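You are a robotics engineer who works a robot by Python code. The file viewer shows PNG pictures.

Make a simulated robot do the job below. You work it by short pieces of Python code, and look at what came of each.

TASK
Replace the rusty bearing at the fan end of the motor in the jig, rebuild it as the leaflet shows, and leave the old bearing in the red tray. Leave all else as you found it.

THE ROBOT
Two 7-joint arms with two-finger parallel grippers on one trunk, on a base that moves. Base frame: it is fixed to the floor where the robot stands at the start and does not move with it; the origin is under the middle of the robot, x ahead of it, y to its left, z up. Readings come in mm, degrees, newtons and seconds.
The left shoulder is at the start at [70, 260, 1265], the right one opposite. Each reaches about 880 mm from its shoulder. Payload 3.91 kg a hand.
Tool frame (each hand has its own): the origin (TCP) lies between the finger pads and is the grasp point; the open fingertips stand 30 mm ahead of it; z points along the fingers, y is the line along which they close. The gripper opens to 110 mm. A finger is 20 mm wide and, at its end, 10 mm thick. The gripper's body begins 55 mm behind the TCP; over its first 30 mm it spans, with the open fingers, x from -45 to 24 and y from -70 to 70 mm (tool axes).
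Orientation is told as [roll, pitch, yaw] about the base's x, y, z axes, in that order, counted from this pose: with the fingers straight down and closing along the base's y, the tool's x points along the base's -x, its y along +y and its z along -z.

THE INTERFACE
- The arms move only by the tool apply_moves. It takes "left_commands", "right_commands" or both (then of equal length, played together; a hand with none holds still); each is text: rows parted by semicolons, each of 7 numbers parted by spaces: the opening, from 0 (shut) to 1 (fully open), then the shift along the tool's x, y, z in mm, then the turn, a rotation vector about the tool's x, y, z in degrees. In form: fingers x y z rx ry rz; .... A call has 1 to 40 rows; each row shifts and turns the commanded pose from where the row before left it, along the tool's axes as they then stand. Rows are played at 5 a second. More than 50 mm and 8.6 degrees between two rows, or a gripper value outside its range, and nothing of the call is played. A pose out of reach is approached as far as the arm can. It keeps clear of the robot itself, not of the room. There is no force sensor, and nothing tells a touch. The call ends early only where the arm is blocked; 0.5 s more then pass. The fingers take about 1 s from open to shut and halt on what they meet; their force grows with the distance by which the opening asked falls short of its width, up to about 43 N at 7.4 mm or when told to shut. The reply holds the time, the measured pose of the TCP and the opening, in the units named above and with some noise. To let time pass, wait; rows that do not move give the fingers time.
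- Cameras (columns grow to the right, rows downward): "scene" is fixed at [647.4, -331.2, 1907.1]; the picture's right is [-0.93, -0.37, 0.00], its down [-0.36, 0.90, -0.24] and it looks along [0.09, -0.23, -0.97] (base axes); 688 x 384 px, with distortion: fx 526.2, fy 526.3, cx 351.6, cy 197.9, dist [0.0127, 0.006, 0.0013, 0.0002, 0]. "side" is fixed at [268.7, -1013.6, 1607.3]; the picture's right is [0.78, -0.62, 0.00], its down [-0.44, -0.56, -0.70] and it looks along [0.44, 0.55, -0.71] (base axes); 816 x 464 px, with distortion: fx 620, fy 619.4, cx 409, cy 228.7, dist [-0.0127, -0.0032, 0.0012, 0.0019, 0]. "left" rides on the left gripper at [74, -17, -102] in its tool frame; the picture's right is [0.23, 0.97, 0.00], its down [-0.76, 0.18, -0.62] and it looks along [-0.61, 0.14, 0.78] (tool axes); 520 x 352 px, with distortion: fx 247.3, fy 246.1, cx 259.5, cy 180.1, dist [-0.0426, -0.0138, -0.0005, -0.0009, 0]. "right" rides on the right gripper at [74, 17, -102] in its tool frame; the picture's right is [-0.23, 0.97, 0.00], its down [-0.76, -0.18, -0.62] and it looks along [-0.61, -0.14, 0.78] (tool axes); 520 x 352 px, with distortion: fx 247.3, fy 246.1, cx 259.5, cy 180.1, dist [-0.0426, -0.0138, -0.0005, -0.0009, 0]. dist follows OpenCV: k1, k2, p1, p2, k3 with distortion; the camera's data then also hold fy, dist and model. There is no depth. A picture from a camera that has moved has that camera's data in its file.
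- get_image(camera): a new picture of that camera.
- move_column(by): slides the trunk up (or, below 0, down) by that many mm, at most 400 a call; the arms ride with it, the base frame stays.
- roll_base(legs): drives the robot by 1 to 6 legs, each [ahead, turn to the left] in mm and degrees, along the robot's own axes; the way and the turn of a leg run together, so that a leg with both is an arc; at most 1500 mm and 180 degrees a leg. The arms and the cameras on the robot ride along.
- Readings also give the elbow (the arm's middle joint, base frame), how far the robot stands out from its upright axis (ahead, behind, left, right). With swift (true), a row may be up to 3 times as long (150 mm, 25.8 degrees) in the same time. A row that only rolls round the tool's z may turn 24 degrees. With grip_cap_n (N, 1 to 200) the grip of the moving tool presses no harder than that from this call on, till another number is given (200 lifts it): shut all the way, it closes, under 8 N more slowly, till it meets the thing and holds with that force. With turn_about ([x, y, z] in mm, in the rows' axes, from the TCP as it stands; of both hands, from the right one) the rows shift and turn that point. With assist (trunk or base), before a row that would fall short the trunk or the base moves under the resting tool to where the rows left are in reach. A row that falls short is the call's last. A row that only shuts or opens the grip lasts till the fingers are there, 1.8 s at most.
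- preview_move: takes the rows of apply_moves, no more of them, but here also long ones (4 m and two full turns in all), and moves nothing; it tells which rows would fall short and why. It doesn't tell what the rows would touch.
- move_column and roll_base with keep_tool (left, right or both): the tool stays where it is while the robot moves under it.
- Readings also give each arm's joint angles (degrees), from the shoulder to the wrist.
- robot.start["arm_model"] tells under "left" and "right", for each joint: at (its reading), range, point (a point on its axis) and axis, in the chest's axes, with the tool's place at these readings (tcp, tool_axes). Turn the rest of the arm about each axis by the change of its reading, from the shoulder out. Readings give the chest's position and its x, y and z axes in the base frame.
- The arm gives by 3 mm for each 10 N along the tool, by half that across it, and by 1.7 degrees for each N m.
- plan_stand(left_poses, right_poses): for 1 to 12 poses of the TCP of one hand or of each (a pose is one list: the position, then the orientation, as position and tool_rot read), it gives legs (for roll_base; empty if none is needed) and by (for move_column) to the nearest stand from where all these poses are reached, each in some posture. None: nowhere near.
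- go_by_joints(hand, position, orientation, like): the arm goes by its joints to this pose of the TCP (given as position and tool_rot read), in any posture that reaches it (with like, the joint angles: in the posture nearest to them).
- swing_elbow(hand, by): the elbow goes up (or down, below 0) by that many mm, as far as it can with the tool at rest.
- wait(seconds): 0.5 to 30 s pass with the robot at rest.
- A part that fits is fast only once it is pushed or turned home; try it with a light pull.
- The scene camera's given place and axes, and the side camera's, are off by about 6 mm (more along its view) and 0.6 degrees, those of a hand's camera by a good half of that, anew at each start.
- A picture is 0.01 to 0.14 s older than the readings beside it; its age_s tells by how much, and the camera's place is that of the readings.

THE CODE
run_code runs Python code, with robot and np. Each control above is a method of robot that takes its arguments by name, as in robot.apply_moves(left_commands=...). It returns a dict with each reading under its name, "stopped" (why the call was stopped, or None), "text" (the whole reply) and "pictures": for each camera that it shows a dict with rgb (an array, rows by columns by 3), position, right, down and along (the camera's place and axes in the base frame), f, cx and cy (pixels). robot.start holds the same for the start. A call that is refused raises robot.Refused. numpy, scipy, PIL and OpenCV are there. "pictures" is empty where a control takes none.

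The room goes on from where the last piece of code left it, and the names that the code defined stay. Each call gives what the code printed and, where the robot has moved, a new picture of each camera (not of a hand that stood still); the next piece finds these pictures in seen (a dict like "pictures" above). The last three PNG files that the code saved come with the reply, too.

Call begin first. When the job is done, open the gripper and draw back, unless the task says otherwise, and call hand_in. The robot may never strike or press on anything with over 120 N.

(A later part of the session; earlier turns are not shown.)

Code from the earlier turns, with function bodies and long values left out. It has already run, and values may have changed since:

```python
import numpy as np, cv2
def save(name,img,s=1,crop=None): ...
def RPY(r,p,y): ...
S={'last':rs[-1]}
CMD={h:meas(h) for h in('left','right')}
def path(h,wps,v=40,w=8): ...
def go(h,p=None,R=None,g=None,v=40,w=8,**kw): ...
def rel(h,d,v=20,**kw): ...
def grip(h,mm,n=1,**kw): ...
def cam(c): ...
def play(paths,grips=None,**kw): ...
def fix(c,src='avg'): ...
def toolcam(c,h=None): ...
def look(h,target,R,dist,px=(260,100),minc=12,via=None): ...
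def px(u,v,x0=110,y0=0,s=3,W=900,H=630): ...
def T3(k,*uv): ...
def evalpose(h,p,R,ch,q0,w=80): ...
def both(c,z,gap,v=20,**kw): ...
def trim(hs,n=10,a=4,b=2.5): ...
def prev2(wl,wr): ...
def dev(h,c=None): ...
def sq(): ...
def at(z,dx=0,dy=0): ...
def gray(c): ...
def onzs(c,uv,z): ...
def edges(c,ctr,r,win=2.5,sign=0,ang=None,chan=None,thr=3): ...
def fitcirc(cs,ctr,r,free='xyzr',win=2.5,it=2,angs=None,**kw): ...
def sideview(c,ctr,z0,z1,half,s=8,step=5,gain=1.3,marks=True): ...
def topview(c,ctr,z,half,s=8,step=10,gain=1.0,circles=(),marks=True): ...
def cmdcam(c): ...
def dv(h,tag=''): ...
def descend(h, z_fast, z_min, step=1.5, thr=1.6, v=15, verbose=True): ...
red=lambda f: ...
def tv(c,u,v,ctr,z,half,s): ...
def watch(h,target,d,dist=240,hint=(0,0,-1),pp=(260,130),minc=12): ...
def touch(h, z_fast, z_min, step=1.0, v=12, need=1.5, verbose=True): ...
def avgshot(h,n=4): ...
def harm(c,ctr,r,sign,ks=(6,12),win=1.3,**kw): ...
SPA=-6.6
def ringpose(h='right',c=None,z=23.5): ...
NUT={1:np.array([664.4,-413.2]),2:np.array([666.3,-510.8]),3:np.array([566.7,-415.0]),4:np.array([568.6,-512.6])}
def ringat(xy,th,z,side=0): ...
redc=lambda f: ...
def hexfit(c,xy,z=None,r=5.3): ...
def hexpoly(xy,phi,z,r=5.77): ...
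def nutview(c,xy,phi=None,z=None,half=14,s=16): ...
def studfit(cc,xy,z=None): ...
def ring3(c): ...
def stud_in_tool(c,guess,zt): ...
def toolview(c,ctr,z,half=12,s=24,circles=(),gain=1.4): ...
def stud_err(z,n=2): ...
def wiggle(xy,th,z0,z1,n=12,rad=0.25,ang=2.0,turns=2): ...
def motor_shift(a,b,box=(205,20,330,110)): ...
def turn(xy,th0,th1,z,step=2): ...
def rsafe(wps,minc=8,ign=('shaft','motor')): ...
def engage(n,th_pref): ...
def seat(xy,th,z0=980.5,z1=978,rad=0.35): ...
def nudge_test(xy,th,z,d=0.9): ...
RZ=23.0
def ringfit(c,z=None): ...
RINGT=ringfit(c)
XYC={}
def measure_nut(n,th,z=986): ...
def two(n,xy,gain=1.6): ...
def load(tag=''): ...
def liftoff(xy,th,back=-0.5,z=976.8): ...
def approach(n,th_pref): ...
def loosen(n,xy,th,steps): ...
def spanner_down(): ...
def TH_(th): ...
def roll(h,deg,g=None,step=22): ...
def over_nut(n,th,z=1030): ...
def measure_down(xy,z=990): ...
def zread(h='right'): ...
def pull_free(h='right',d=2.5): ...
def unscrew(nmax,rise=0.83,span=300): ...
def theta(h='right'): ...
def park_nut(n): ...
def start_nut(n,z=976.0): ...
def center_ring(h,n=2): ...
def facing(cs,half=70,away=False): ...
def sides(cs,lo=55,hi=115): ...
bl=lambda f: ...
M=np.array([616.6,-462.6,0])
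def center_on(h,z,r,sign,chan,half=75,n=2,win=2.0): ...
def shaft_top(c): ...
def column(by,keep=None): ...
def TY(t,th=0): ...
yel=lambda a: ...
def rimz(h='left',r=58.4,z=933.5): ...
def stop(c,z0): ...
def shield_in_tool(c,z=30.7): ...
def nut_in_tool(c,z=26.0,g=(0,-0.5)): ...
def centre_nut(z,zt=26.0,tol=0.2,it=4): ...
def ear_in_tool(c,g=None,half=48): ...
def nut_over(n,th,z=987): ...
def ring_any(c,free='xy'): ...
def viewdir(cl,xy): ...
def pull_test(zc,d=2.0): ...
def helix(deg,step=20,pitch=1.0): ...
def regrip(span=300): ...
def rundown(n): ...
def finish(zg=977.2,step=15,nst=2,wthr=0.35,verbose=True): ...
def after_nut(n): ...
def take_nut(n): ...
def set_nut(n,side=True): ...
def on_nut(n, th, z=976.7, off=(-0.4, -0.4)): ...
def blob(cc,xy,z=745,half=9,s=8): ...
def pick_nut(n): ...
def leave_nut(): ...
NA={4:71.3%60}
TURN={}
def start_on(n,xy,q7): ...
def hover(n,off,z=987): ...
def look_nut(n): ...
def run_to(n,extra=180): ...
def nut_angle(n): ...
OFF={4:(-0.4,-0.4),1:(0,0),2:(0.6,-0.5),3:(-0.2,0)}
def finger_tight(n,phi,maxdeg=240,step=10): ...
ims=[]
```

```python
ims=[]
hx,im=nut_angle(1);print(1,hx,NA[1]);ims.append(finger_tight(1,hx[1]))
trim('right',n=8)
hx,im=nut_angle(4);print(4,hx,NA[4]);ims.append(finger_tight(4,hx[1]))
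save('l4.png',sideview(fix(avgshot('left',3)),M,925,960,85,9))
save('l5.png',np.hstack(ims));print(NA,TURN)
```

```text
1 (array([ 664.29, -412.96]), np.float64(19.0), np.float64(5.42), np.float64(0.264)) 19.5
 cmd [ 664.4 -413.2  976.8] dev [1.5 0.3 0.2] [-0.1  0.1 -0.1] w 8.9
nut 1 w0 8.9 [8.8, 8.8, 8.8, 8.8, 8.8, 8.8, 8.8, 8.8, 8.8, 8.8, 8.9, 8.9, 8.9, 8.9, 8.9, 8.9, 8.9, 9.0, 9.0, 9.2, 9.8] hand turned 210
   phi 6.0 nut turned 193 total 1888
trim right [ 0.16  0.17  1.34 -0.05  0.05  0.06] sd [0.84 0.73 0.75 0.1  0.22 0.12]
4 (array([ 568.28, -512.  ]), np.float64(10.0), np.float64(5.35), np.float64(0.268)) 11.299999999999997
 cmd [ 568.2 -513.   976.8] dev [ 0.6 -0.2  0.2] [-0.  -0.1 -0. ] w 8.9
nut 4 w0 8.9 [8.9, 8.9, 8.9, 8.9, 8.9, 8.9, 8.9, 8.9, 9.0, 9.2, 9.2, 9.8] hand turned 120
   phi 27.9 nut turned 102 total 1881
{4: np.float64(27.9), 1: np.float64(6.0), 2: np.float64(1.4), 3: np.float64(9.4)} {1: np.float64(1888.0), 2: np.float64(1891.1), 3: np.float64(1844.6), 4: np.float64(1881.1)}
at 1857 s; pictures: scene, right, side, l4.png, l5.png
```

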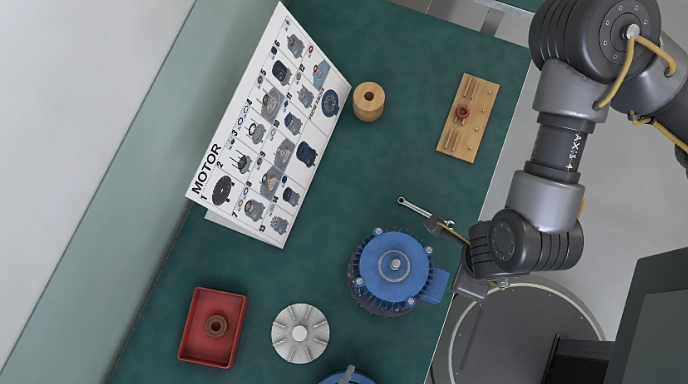

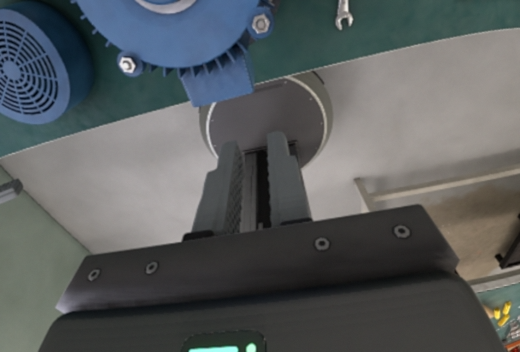

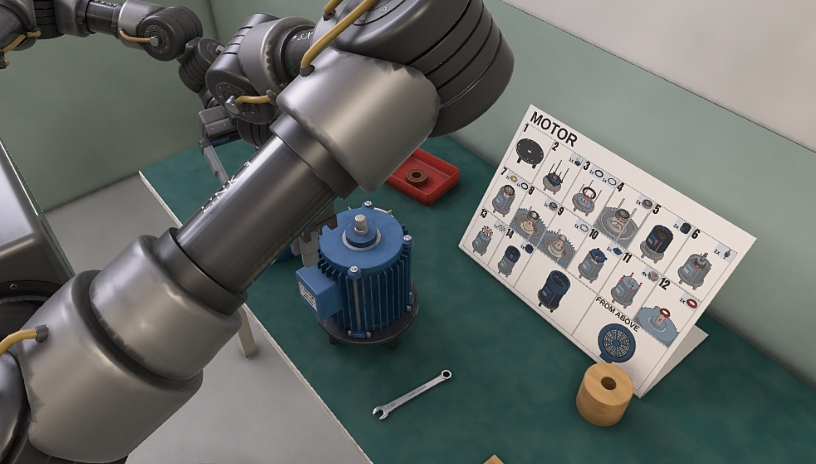

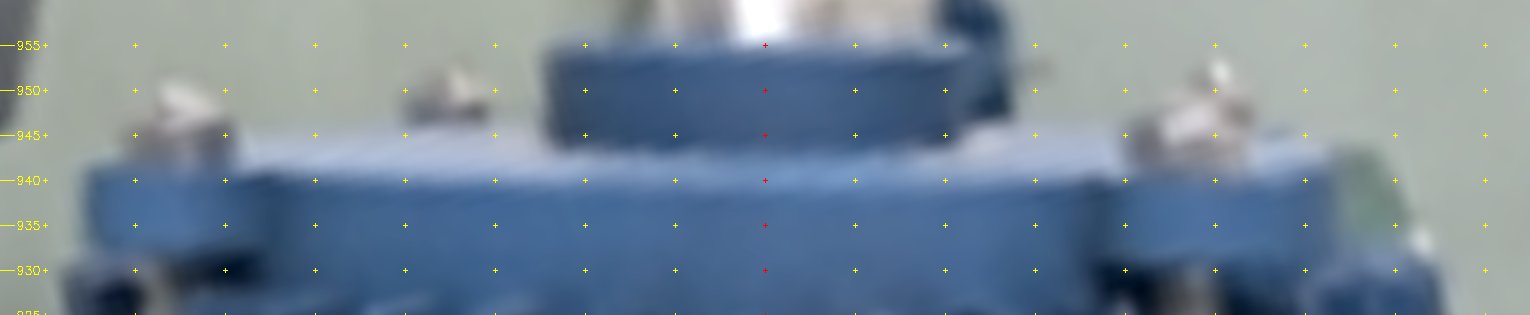

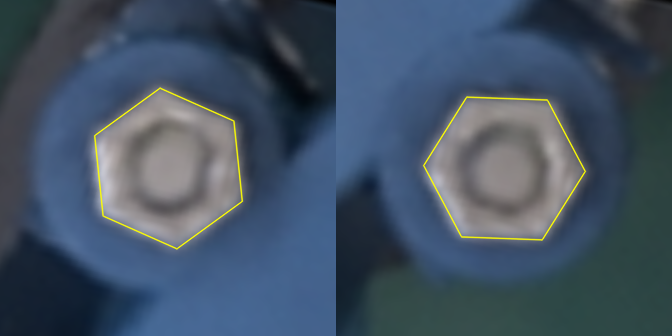

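```python
print(RINGT,RZ,SPA)
R=RPY(0,0,180+SPA);ps=np.r_[648.6,-633.6,0]-R@np.r_[RINGT[:2],0]
wps=[(ps+[0,-25,1030],R),(ps+[0,-15,870],None)];rsafe(wps);play({'right':path('right',wps,v=30)},{'right':24/110})
trim('right',n=8)
go('right',ps+[0,0,790],None,v=15)
c=avgshot('right',3);cc=cmdcam(c)
f=fitcirc(cc,[648.6,-633.6,747],5.45,'xy',sign=1,win=2,chan=redc);print(f)
save('m1.png',topview(cc,ps,745,65,7))
```

```text
[42.84 -0.71 23.  ] 23.0 -6.6
trim right [-0.33 -0.36  0.83  0.09  0.02 -0.02] sd [0.63 0.45 0.68 0.08 0.09 0.13]
(array([ 648.76, -634.21,  747.  ,    5.45]), 0.1, 60)
at 1869 s; pictures: scene, right, side, m1.png
```

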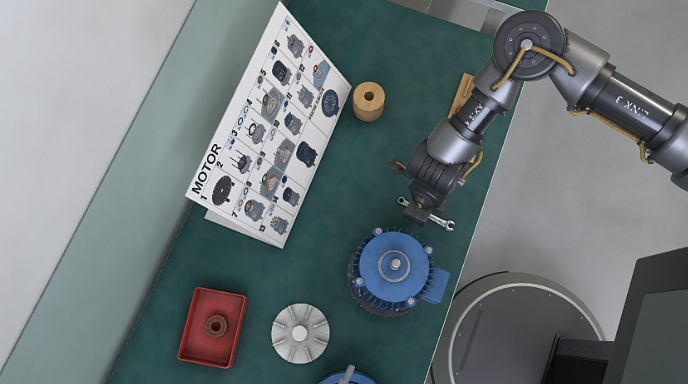

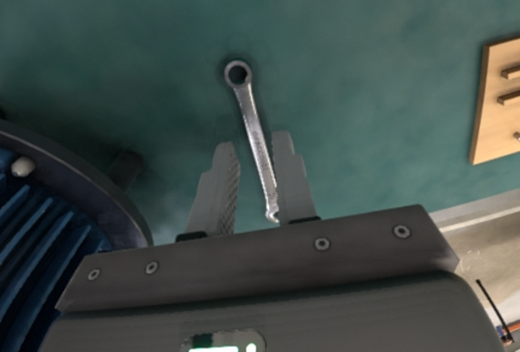

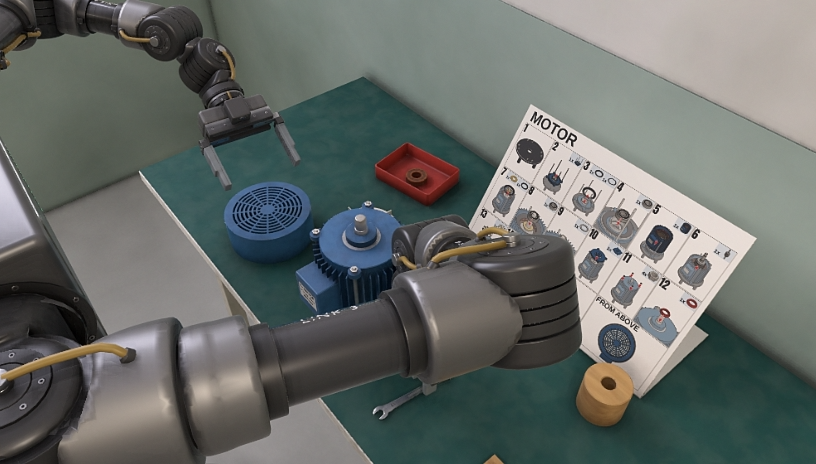

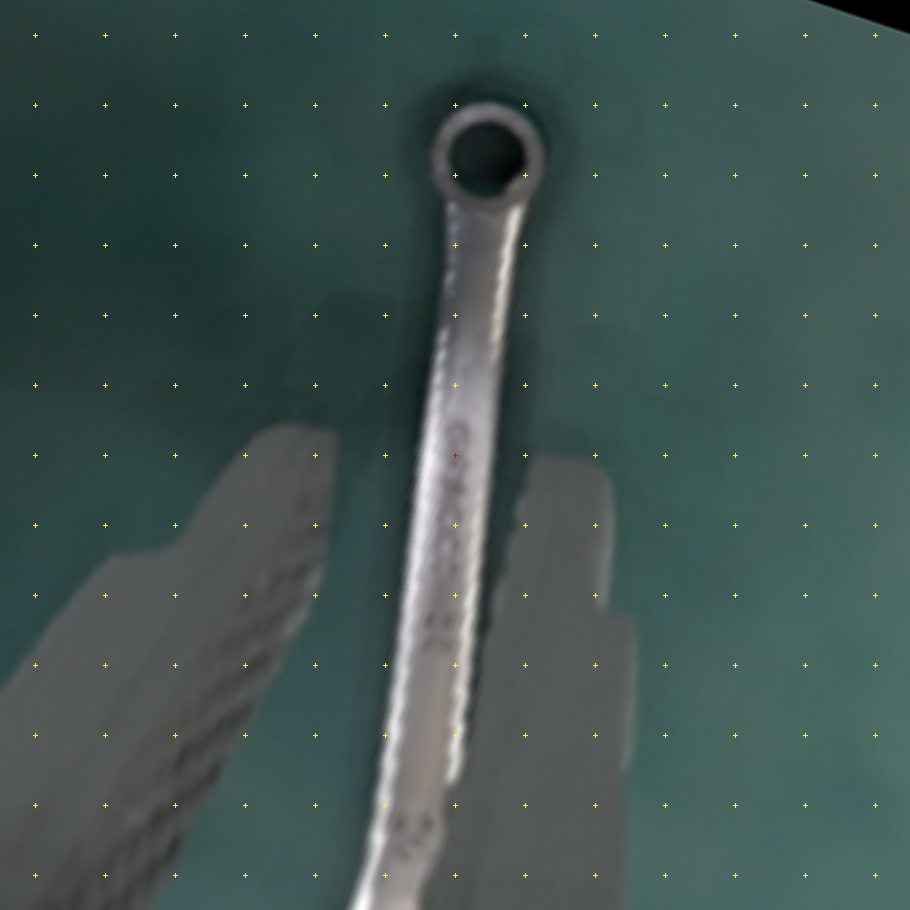

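```python
ps=np.r_[f[0][:2],0]-R@np.r_[RINGT[:2],0]
go('right',ps+[0,0,778],None,v=6)
zc,hit=touch('right',773,766,step=0.7,v=4);print(zc,hit);assert hit
go('right',ps+[0,0,zc+0.2],None,v=2);grip('right',0,1);dv('right')
go('right',ps+[0,0,800],None,v=8)
c=avgshot('right',4);rf=ringfit(c);print(rf, fitcirc(toolcam(c),np.r_[rf[:2],RZ],8.0,'xyr',sign=-1,win=1.2,chan=redc,angs=[np.r_[-120:121:4]]))
save('m2.png',toolview(c,RINGT,RZ,s=20,gain=1.6,circles=(5.45,8)))
```

```text
touch [(773.0, 774.0), (772.3, 771.4), (771.6, 771.4), (770.9, 770.8), (770.2, 770.2), (769.5, 770.2), (768.8, 770.2), (768.1, 770.1)] True
770.5499999999998 True
 cmd [ 606.1 -630.   770.7] dev [ 0.2 -0.6 -0. ] [-0.3 -0.2  0.1] w 9.9
[42.49 -0.34 23.  ] (array([42.48, -0.49, 23.  ,  7.77]), 0.08, 61)
at 1877 s; pictures: scene, right, side, m2.png
```

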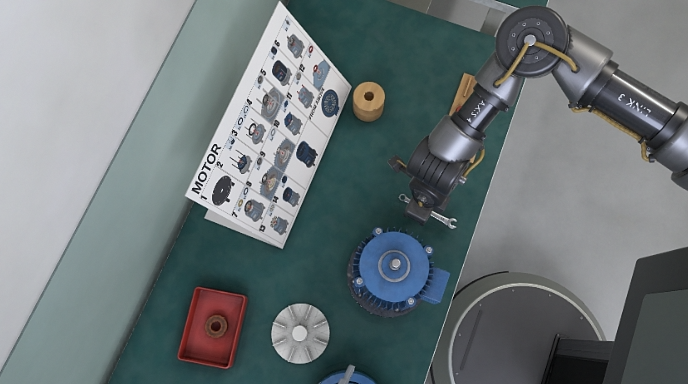

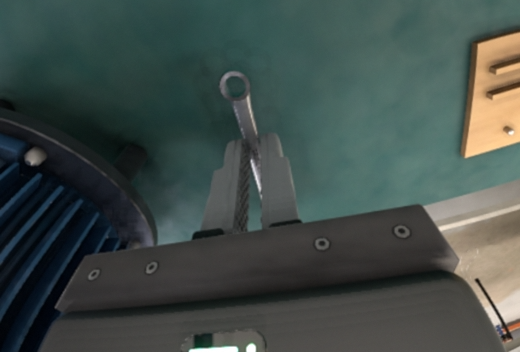

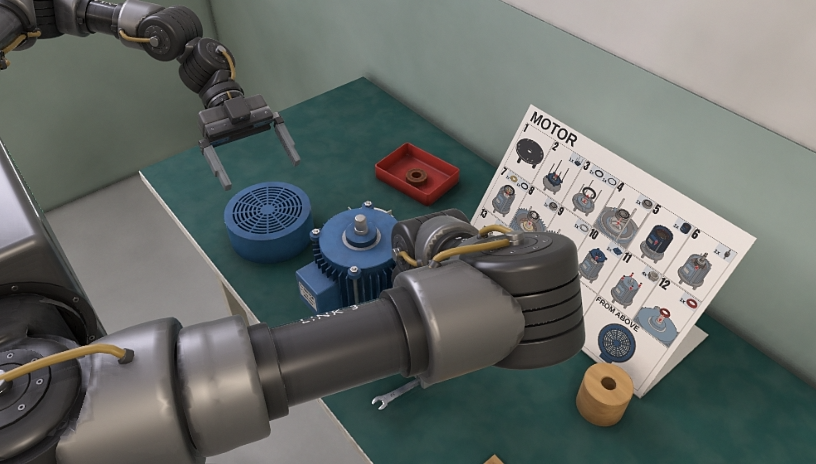

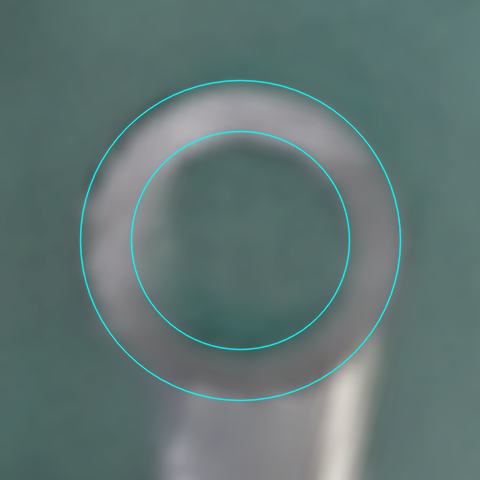

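```python
RINGT=np.array([42.49,-0.42,23.0]);XYC.clear()
go('left',CMD['left'][0]+[0,60,0],None,v=20)
wps=[(ps+[0,-20,860],None),(ps+[0,-25,1035],None)];rsafe(wps);play({'right':path('right',wps,v=25)})
print('ring',ringfit(avgshot('right',3)))
xy,th,im=approach(4,27.9);dv('right')
ims,c,cl_=two(4,xy)
wiggle(xy,th,980.5,977.8);et,r_=load('after wiggle')
ims2,c,cl_=two(4,xy);print(ringfit(c))
save('m3.png',np.hstack([im,ims[0],ims2[0],ims2[1]]))
```

```text
ring [42.55 -0.47 23.  ]
nut 4 (array([ 567.28, -514.28]), np.float64(28.7), np.float64(5.36), np.float64(0.264)) th 27.9
 cmd [ 529.9 -534.5  982. ] dev [ 0.2  1.9 -0.4] [-0.3 -0.1 -0.2] w 9.9
after wiggle tool dev [ 0.4 -0.2 -0.4] rot [-0.09 -0.04 -0.1 ] w 9.9
[42.08 -1.01 23.  ]
at 1891 s; pictures: scene, right, left, side, m3.png
```

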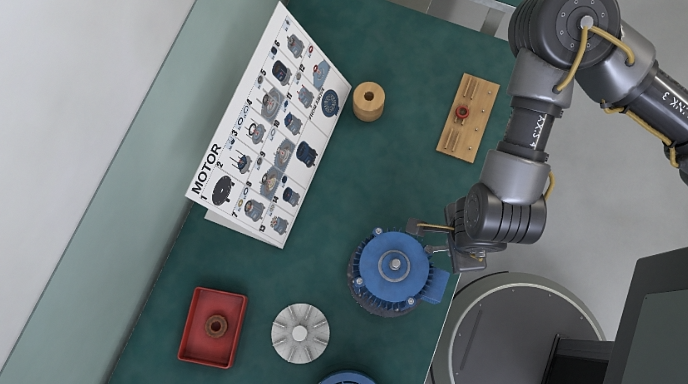

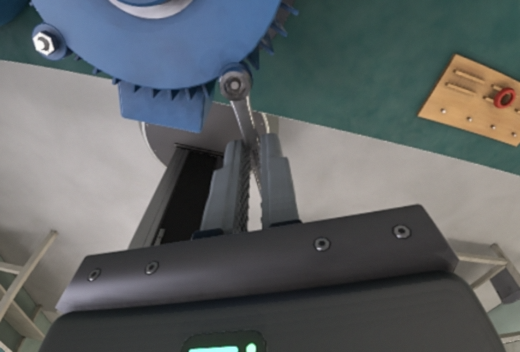

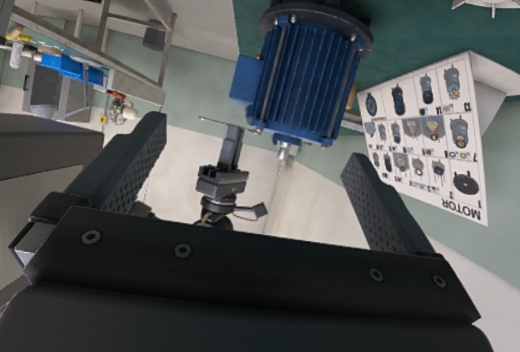

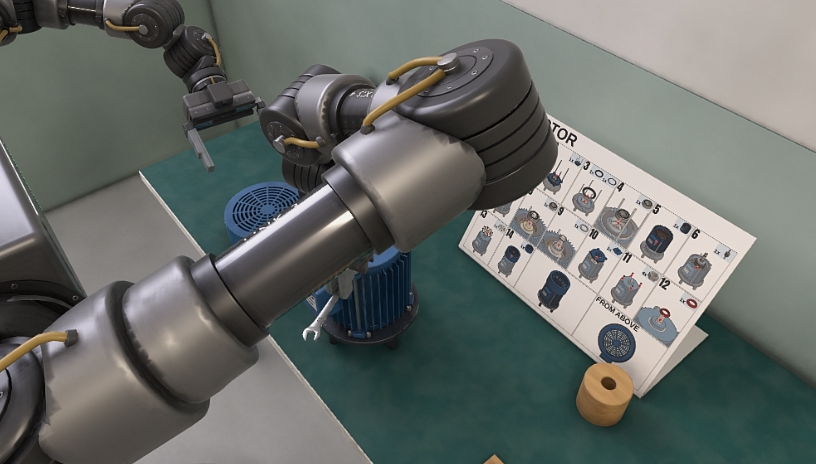

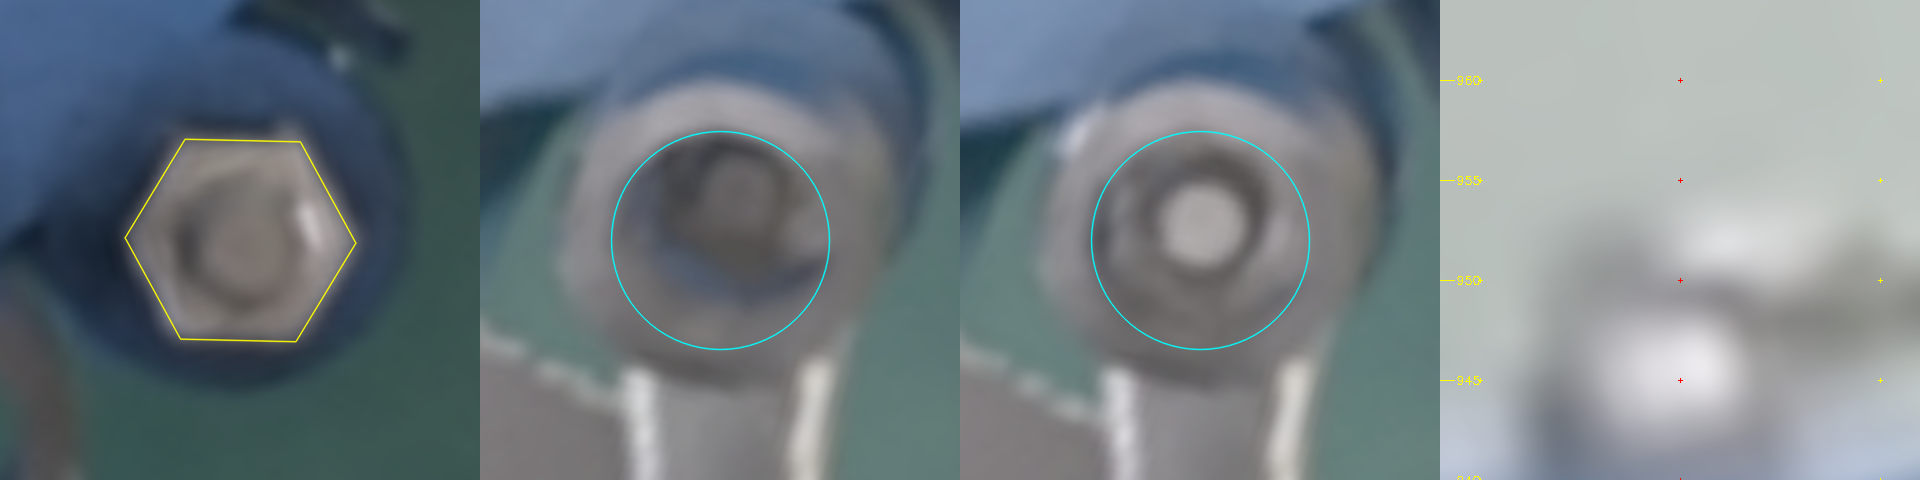

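```python
def tighten(n,xy,th,total=24,step=4,z=976.8):
    go('right',*ringat(xy,th,z),v=1);e0,r0=load('start');th0=th
    for k in range(total//step):
        turn(xy,th,th-step,z);th-=step;et,r_=load(round(th,1))
        if abs(et[1])>2.5 or abs(r_[2]-r0[2])>1.0: break
    liftoff(xy,th,back=1.0,z=z)
    go('right',*ringat(xy,th,986,side=-17),v=8);c=avgshot('right',3);cc=cmdcam(c);hx=hexfit(cc,xy)
    d=(NA[n]-hx[1]+15)%60-15;TURN[n]+=d;NA[n]=hx[1];print(hx,'hand',round(th0-th),'nut turned',round(d,1),ringfit(c))
    return nutview(cc,hx[0],hx[1],half=12,s=20)
im=tighten(4,xy,th);save('m4.png',im)
```

```text
start tool dev [ 0.4 -0.1 -1.3] rot [-0.1  -0.11  0.06] w 9.9
23.9 tool dev [ 1.7 -0.9 -0.8] rot [-0.11  0.31  0.26] w 9.9
19.9 tool dev [ 1.6 -0.1 -0.1] rot [-0.39  0.06  0.55] w 9.9
15.9 tool dev [ 1.7 -1.  -0.3] rot [-0.2   0.15  0.43] w 9.9
11.9 tool dev [ 1.5 -0.7 -0.4] rot [-0.01  0.07  0.07] w 9.9
7.9 tool dev [ 0.6 -1.1 -0.4] rot [-0.15 -0.01  0.08] w 9.9
3.9 tool dev [ 0.6 -0.4 -0.5] rot [ 0.17 -0.14  0.38] w 9.9
(array([ 567.85, -513.86]), np.float64(9.8), np.float64(5.36), np.float64(0.25)) hand 24 nut turned 18.1 [42.79 -0.67 23.  ]
at 1900 s; pictures: scene, right, side, m4.png
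```

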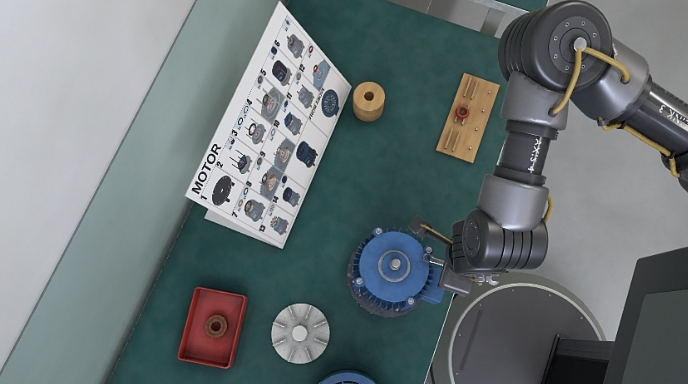

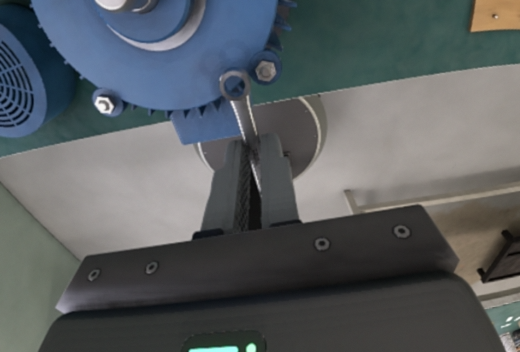

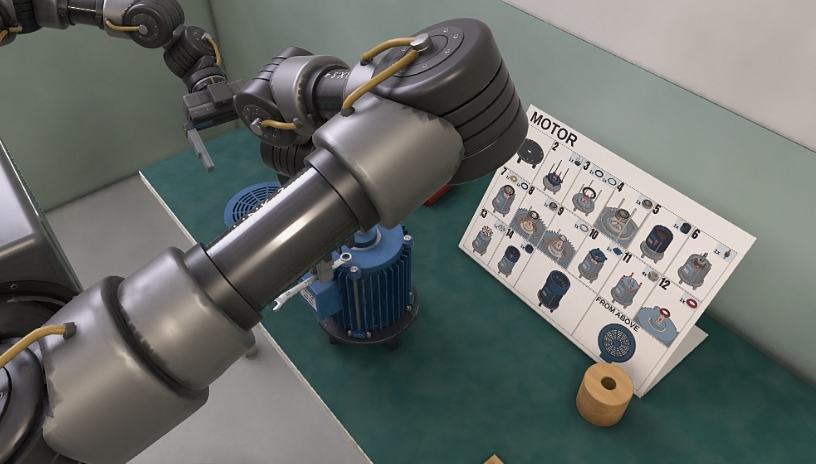

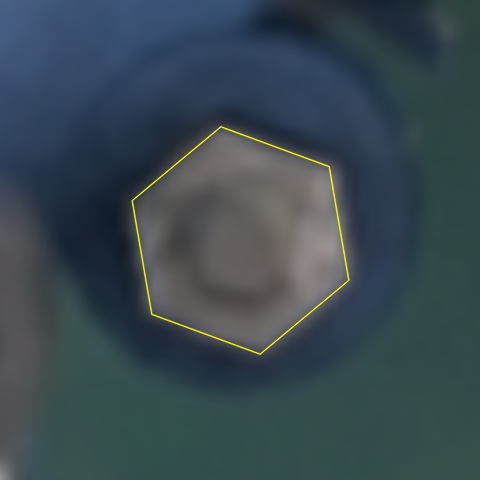

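```python
def ring_on(n,th_pref):
    p=CMD['right'][0].copy();p[2]=1030;go('right',p,None,v=20)
    c=avgshot('right',2);rf=ringfit(c);print('ring',rf)
    if np.linalg.norm(rf[:2]-RINGT[:2])<1.0: RINGT[:2]=(RINGT[:2]+rf[:2])/2
    else: raise RuntimeError('spanner slipped')
    xy,th,im=approach(n,th_pref);e=dv('right')
    wiggle(xy,th,980.5,977.8);et,r_=load('after wiggle')
    c=avgshot('right',3)
    return xy,th,np.hstack([im,toolview(c,RINGT,RZ,s=20,gain=1.6,circles=(5.45,))])
xy,th,im=ring_on(1,-54);save('m5.png',im)
```

```text
ring [42.75 -0.56 23.  ]
nut 1 (array([ 665.19, -413.62]), np.float64(6.0), np.float64(5.33), np.float64(0.257)) th -54.8
 cmd [ 640.2 -379.1  982. ] dev [0.6 0.5 1.1] [-0.2 -0.1 -0.1] w 9.9
after wiggle tool dev [-0.6 -1.6 -0.6] rot [-0.12  0.34 -0.36] w 9.9
at 1909 s; pictures: scene, right, side, m5.png
```

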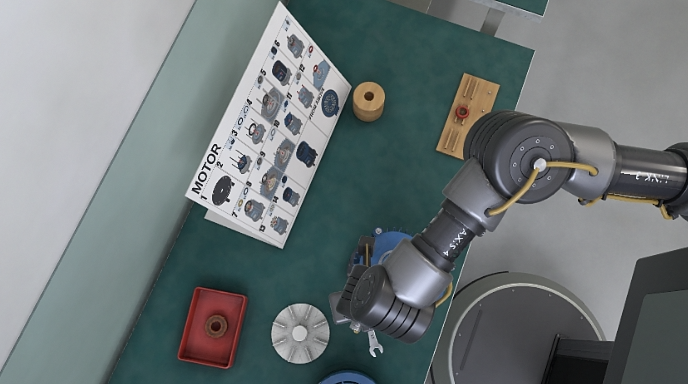

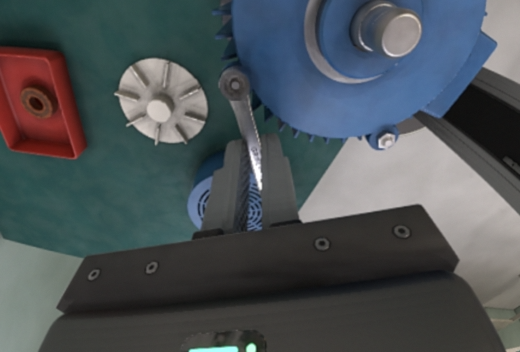

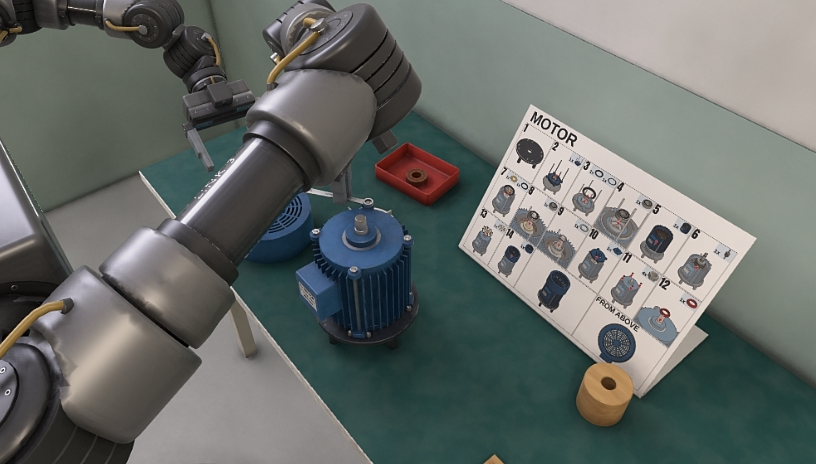

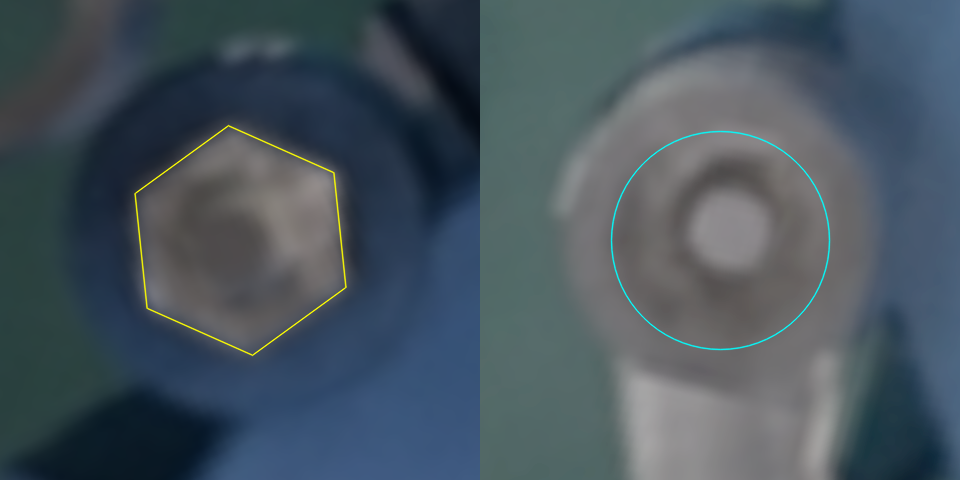

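```python
a=tighten(1,xy,th,total=28)
xy,th,im=ring_on(2,61.4+60*0);save('m6.png',np.hstack([a,im]))
```

```text
start tool dev [-0.8 -1.9 -0.6] rot [ 0.16 -0.05  0.08] w 9.9
-58.8 tool dev [-1.2 -0.2 -1. ] rot [ 0.11  0.03 -0.06] w 9.9
-62.8 tool dev [-1.9 -0.3 -0.7] rot [-0.29  0.01  0.29] w 9.9
-66.8 tool dev [-1.1  0.1  0.3] rot [-0.27  0.04  0.3 ] w 9.9
-70.8 tool dev [-1.1  0.  -0.5] rot [-0.25  0.12  0.25] w 9.9
-74.8 tool dev [-1.3 -0.2 -0.3] rot [-0.21  0.28  0.41] w 9.9
-78.8 tool dev [-1.6 -1.2 -0.3] rot [-0.09  0.35  0.19] w 9.9
-82.8 tool dev [-1.9  0.7  1.2] rot [-0.23  0.27  0.21] w 9.9
(array([ 665.22, -414.12]), np.float64(43.1), np.float64(5.34), np.float64(0.231)) hand 28 nut turned 22.9 [43.26 -0.21 23.  ]
ring [43.31 -0.31 23.  ]
nut 2 (array([ 664.9 , -512.39]), np.float64(1.6), np.float64(5.26), np.float64(0.291)) th 60.8
 cmd [ 644.3 -550.1  982. ] dev [1.  1.2 1.4] [-0.3 -0.  -0.1] w 9.9
after wiggle tool dev [ 1.4  1.4 -1.3] rot [-0.28 -0.18  0.03] w 9.9
at 1932 s; pictures: scene, right, side, m6.png
```

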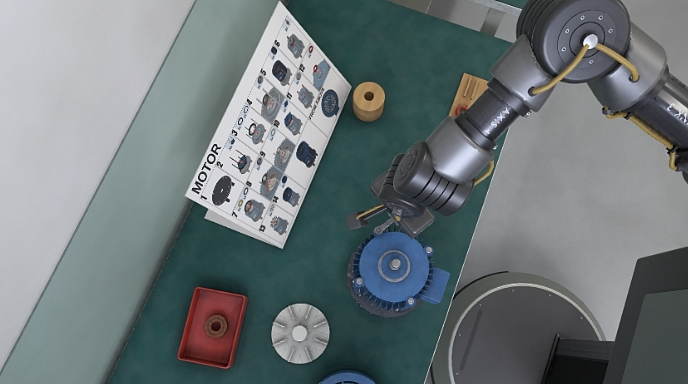

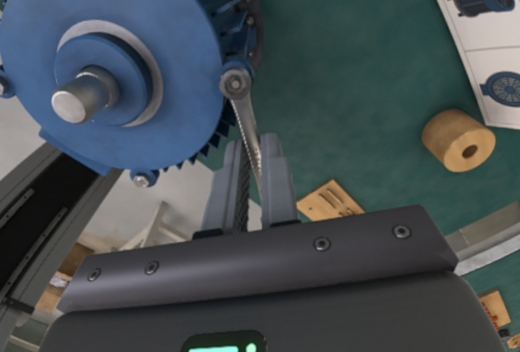

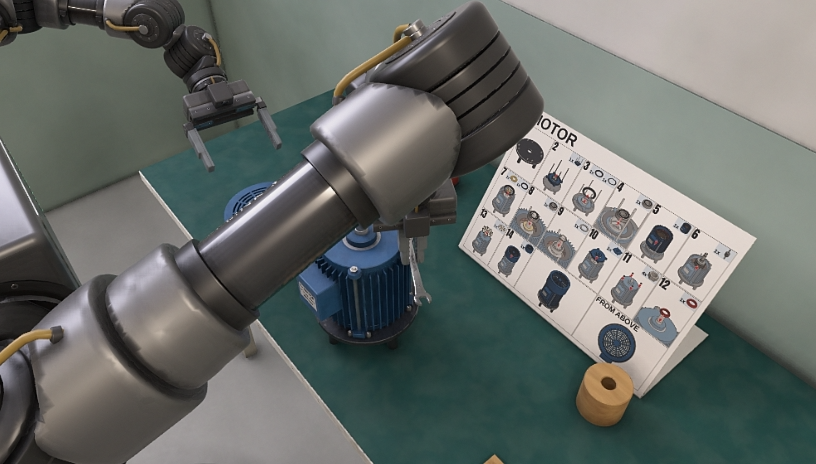

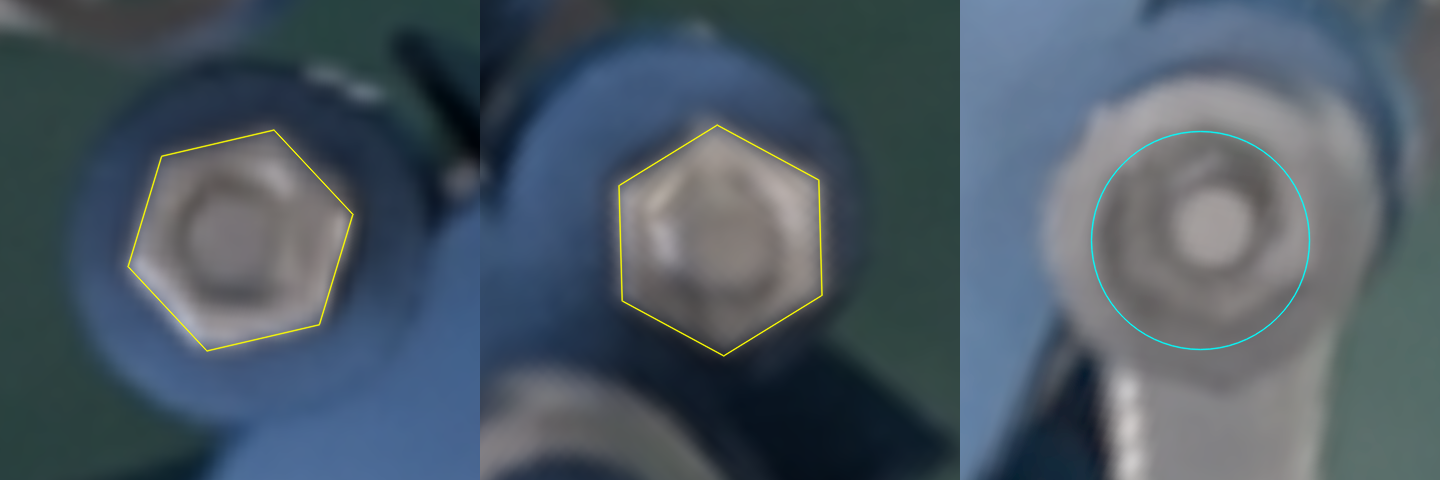

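```python
a=tighten(2,xy,th,total=28,z=975.9)
p=CMD['right'][0].copy();p[2]=1035;go('right',p,None,v=20);trim('right',n=8,b=1.5)
xy,th,im=ring_on(3,9.4);save('m7.png',np.hstack([a,im]))
```

```text
start tool dev [ 1.2  1.4 -2. ] rot [-0.17 -0.25  0.07] w 9.9
56.8 tool dev [ 1.7 -0.2 -1.9] rot [-0.27 -0.43  0.05] w 9.9
52.8 tool dev [ 1.6  1.2 -1.5] rot [ 0.13 -0.34  0.17] w 9.9
48.8 tool dev [ 1.3  0.6 -1.2] rot [-0.15 -0.03  0.28] w 9.9
44.8 tool dev [ 2.1  2.1 -1.2] rot [-0.2   0.04  0.6 ] w 9.9
40.8 tool dev [ 2.2  1.  -1.7] rot [-0.14 -0.03  0.41] w 9.9
36.8 tool dev [ 2.1  0.2 -1.2] rot [-0.01 -0.06  0.61] w 9.9
32.8 tool dev [ 1.4  0.9 -0.9] rot [ 0.08 -0.17  0.51] w 9.9
(array([ 663.41, -511.16]), np.float64(14.2), np.float64(4.63), np.float64(0.235)) hand 28 nut turned -12.8 [42.91  0.6  23.  ]
trim right [ 1.4   0.58  1.8  -0.22  0.01  0.12] sd [0.59 0.86 0.41 0.15 0.1  0.11]
ring [42.8  -0.62 23.  ]
nut 3 (array([ 566.35, -414.96]), np.float64(10.5), np.float64(5.35), np.float64(0.275)) th 9.7
 cmd [ 524.2 -422.7  982. ] dev [-0.7  0.1 -0.1] [ 0.   0.1 -0.3] w 0.1
after wiggle tool dev [-1.3 -0.1 -0.8] rot [-0.12  0.24 -0.4 ] w 0.1
at 1958 s; pictures: scene, right, side, m7.png
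```

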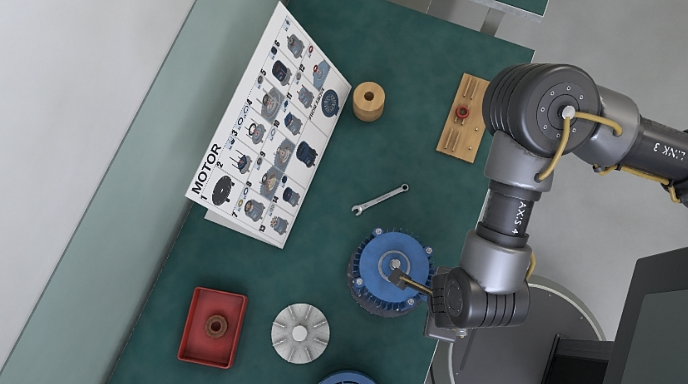

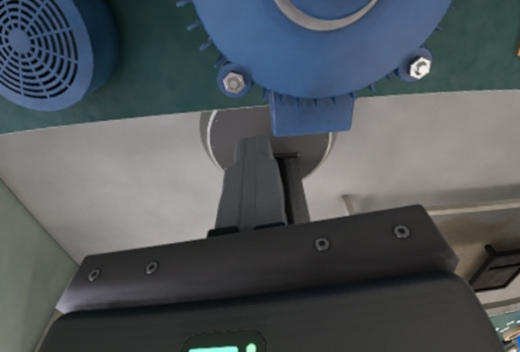

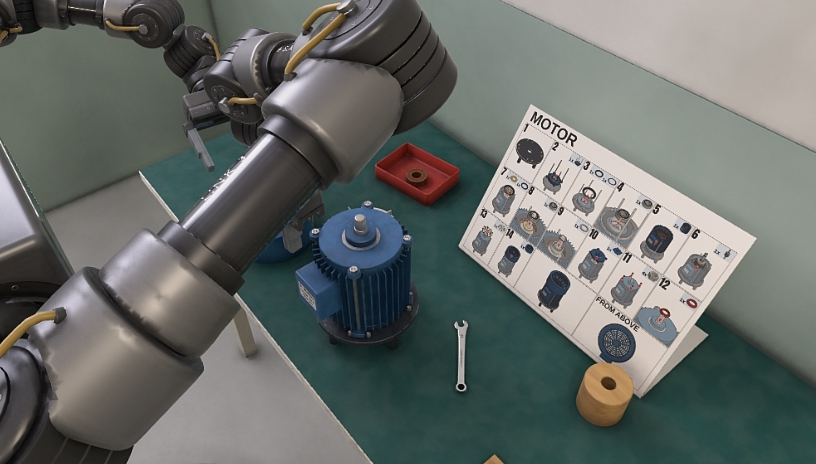

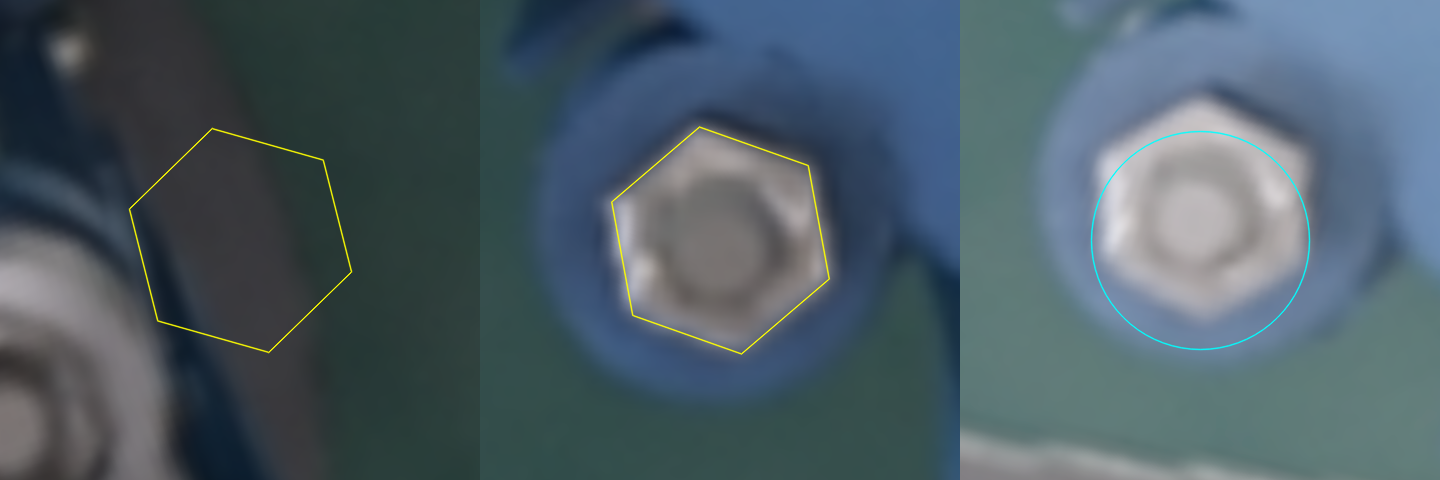

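```python
p=CMD['right'][0].copy();p[2]=1035;go('right',p,None,g=24/110,v=15);go('right',np.r_[M[:2],1040],TH_(0),v=25);trim('right',n=8)
print('ring',center_ring('right')[0])
ims=[]
for n in (1,2,4,3):
    hx,im=nut_angle(n);print(n,hx,'was',NUT[n],NA[n]);ims.append(im)
go('right',[600,-600,1060],None,v=30)
save('n1.png',np.hstack(ims))
s0=robot.start['pictures'];s1=cam('side');s2=cam('scene')
save('n2.png',np.hstack([s0['side']['rgb'][180:400,270:520],s1['rgb'][180:400,270:520]]),3.5)
save('n3.png',sideview(fix(avgshot('left',4)),M,730,1000,130,4,step=10))
```

```text
trim right [-0.79  0.24  0.36  0.08  0.02 -0.05] sd [0.37 0.4  0.65 0.15 0.1  0.11]
ring (array([ 616.84, -461.63,  945.1 ,   29.  ]), 0.1, 31)
1 (array([ 663.41, -412.03]), np.float64(44.0), np.float64(5.36), np.float64(0.262)) was [ 664.4 -413.2] 43.1
2 (array([ 666.64, -510.2 ]), np.float64(31.9), np.float64(5.23), np.float64(0.235)) was [ 666.3 -510.8] 14.2
4 (array([ 568.21, -512.63]), np.float64(9.9), np.float64(5.37), np.float64(0.266)) was [ 568.6 -512.6] 9.8
3 (array([ 565.57, -413.96]), np.float64(10.7), np.float64(5.39), np.float64(0.25)) was [ 566.7 -415. ] 9.4
at 1985 s; pictures: scene, right, side, n1.png, n2.png, n3.png
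```

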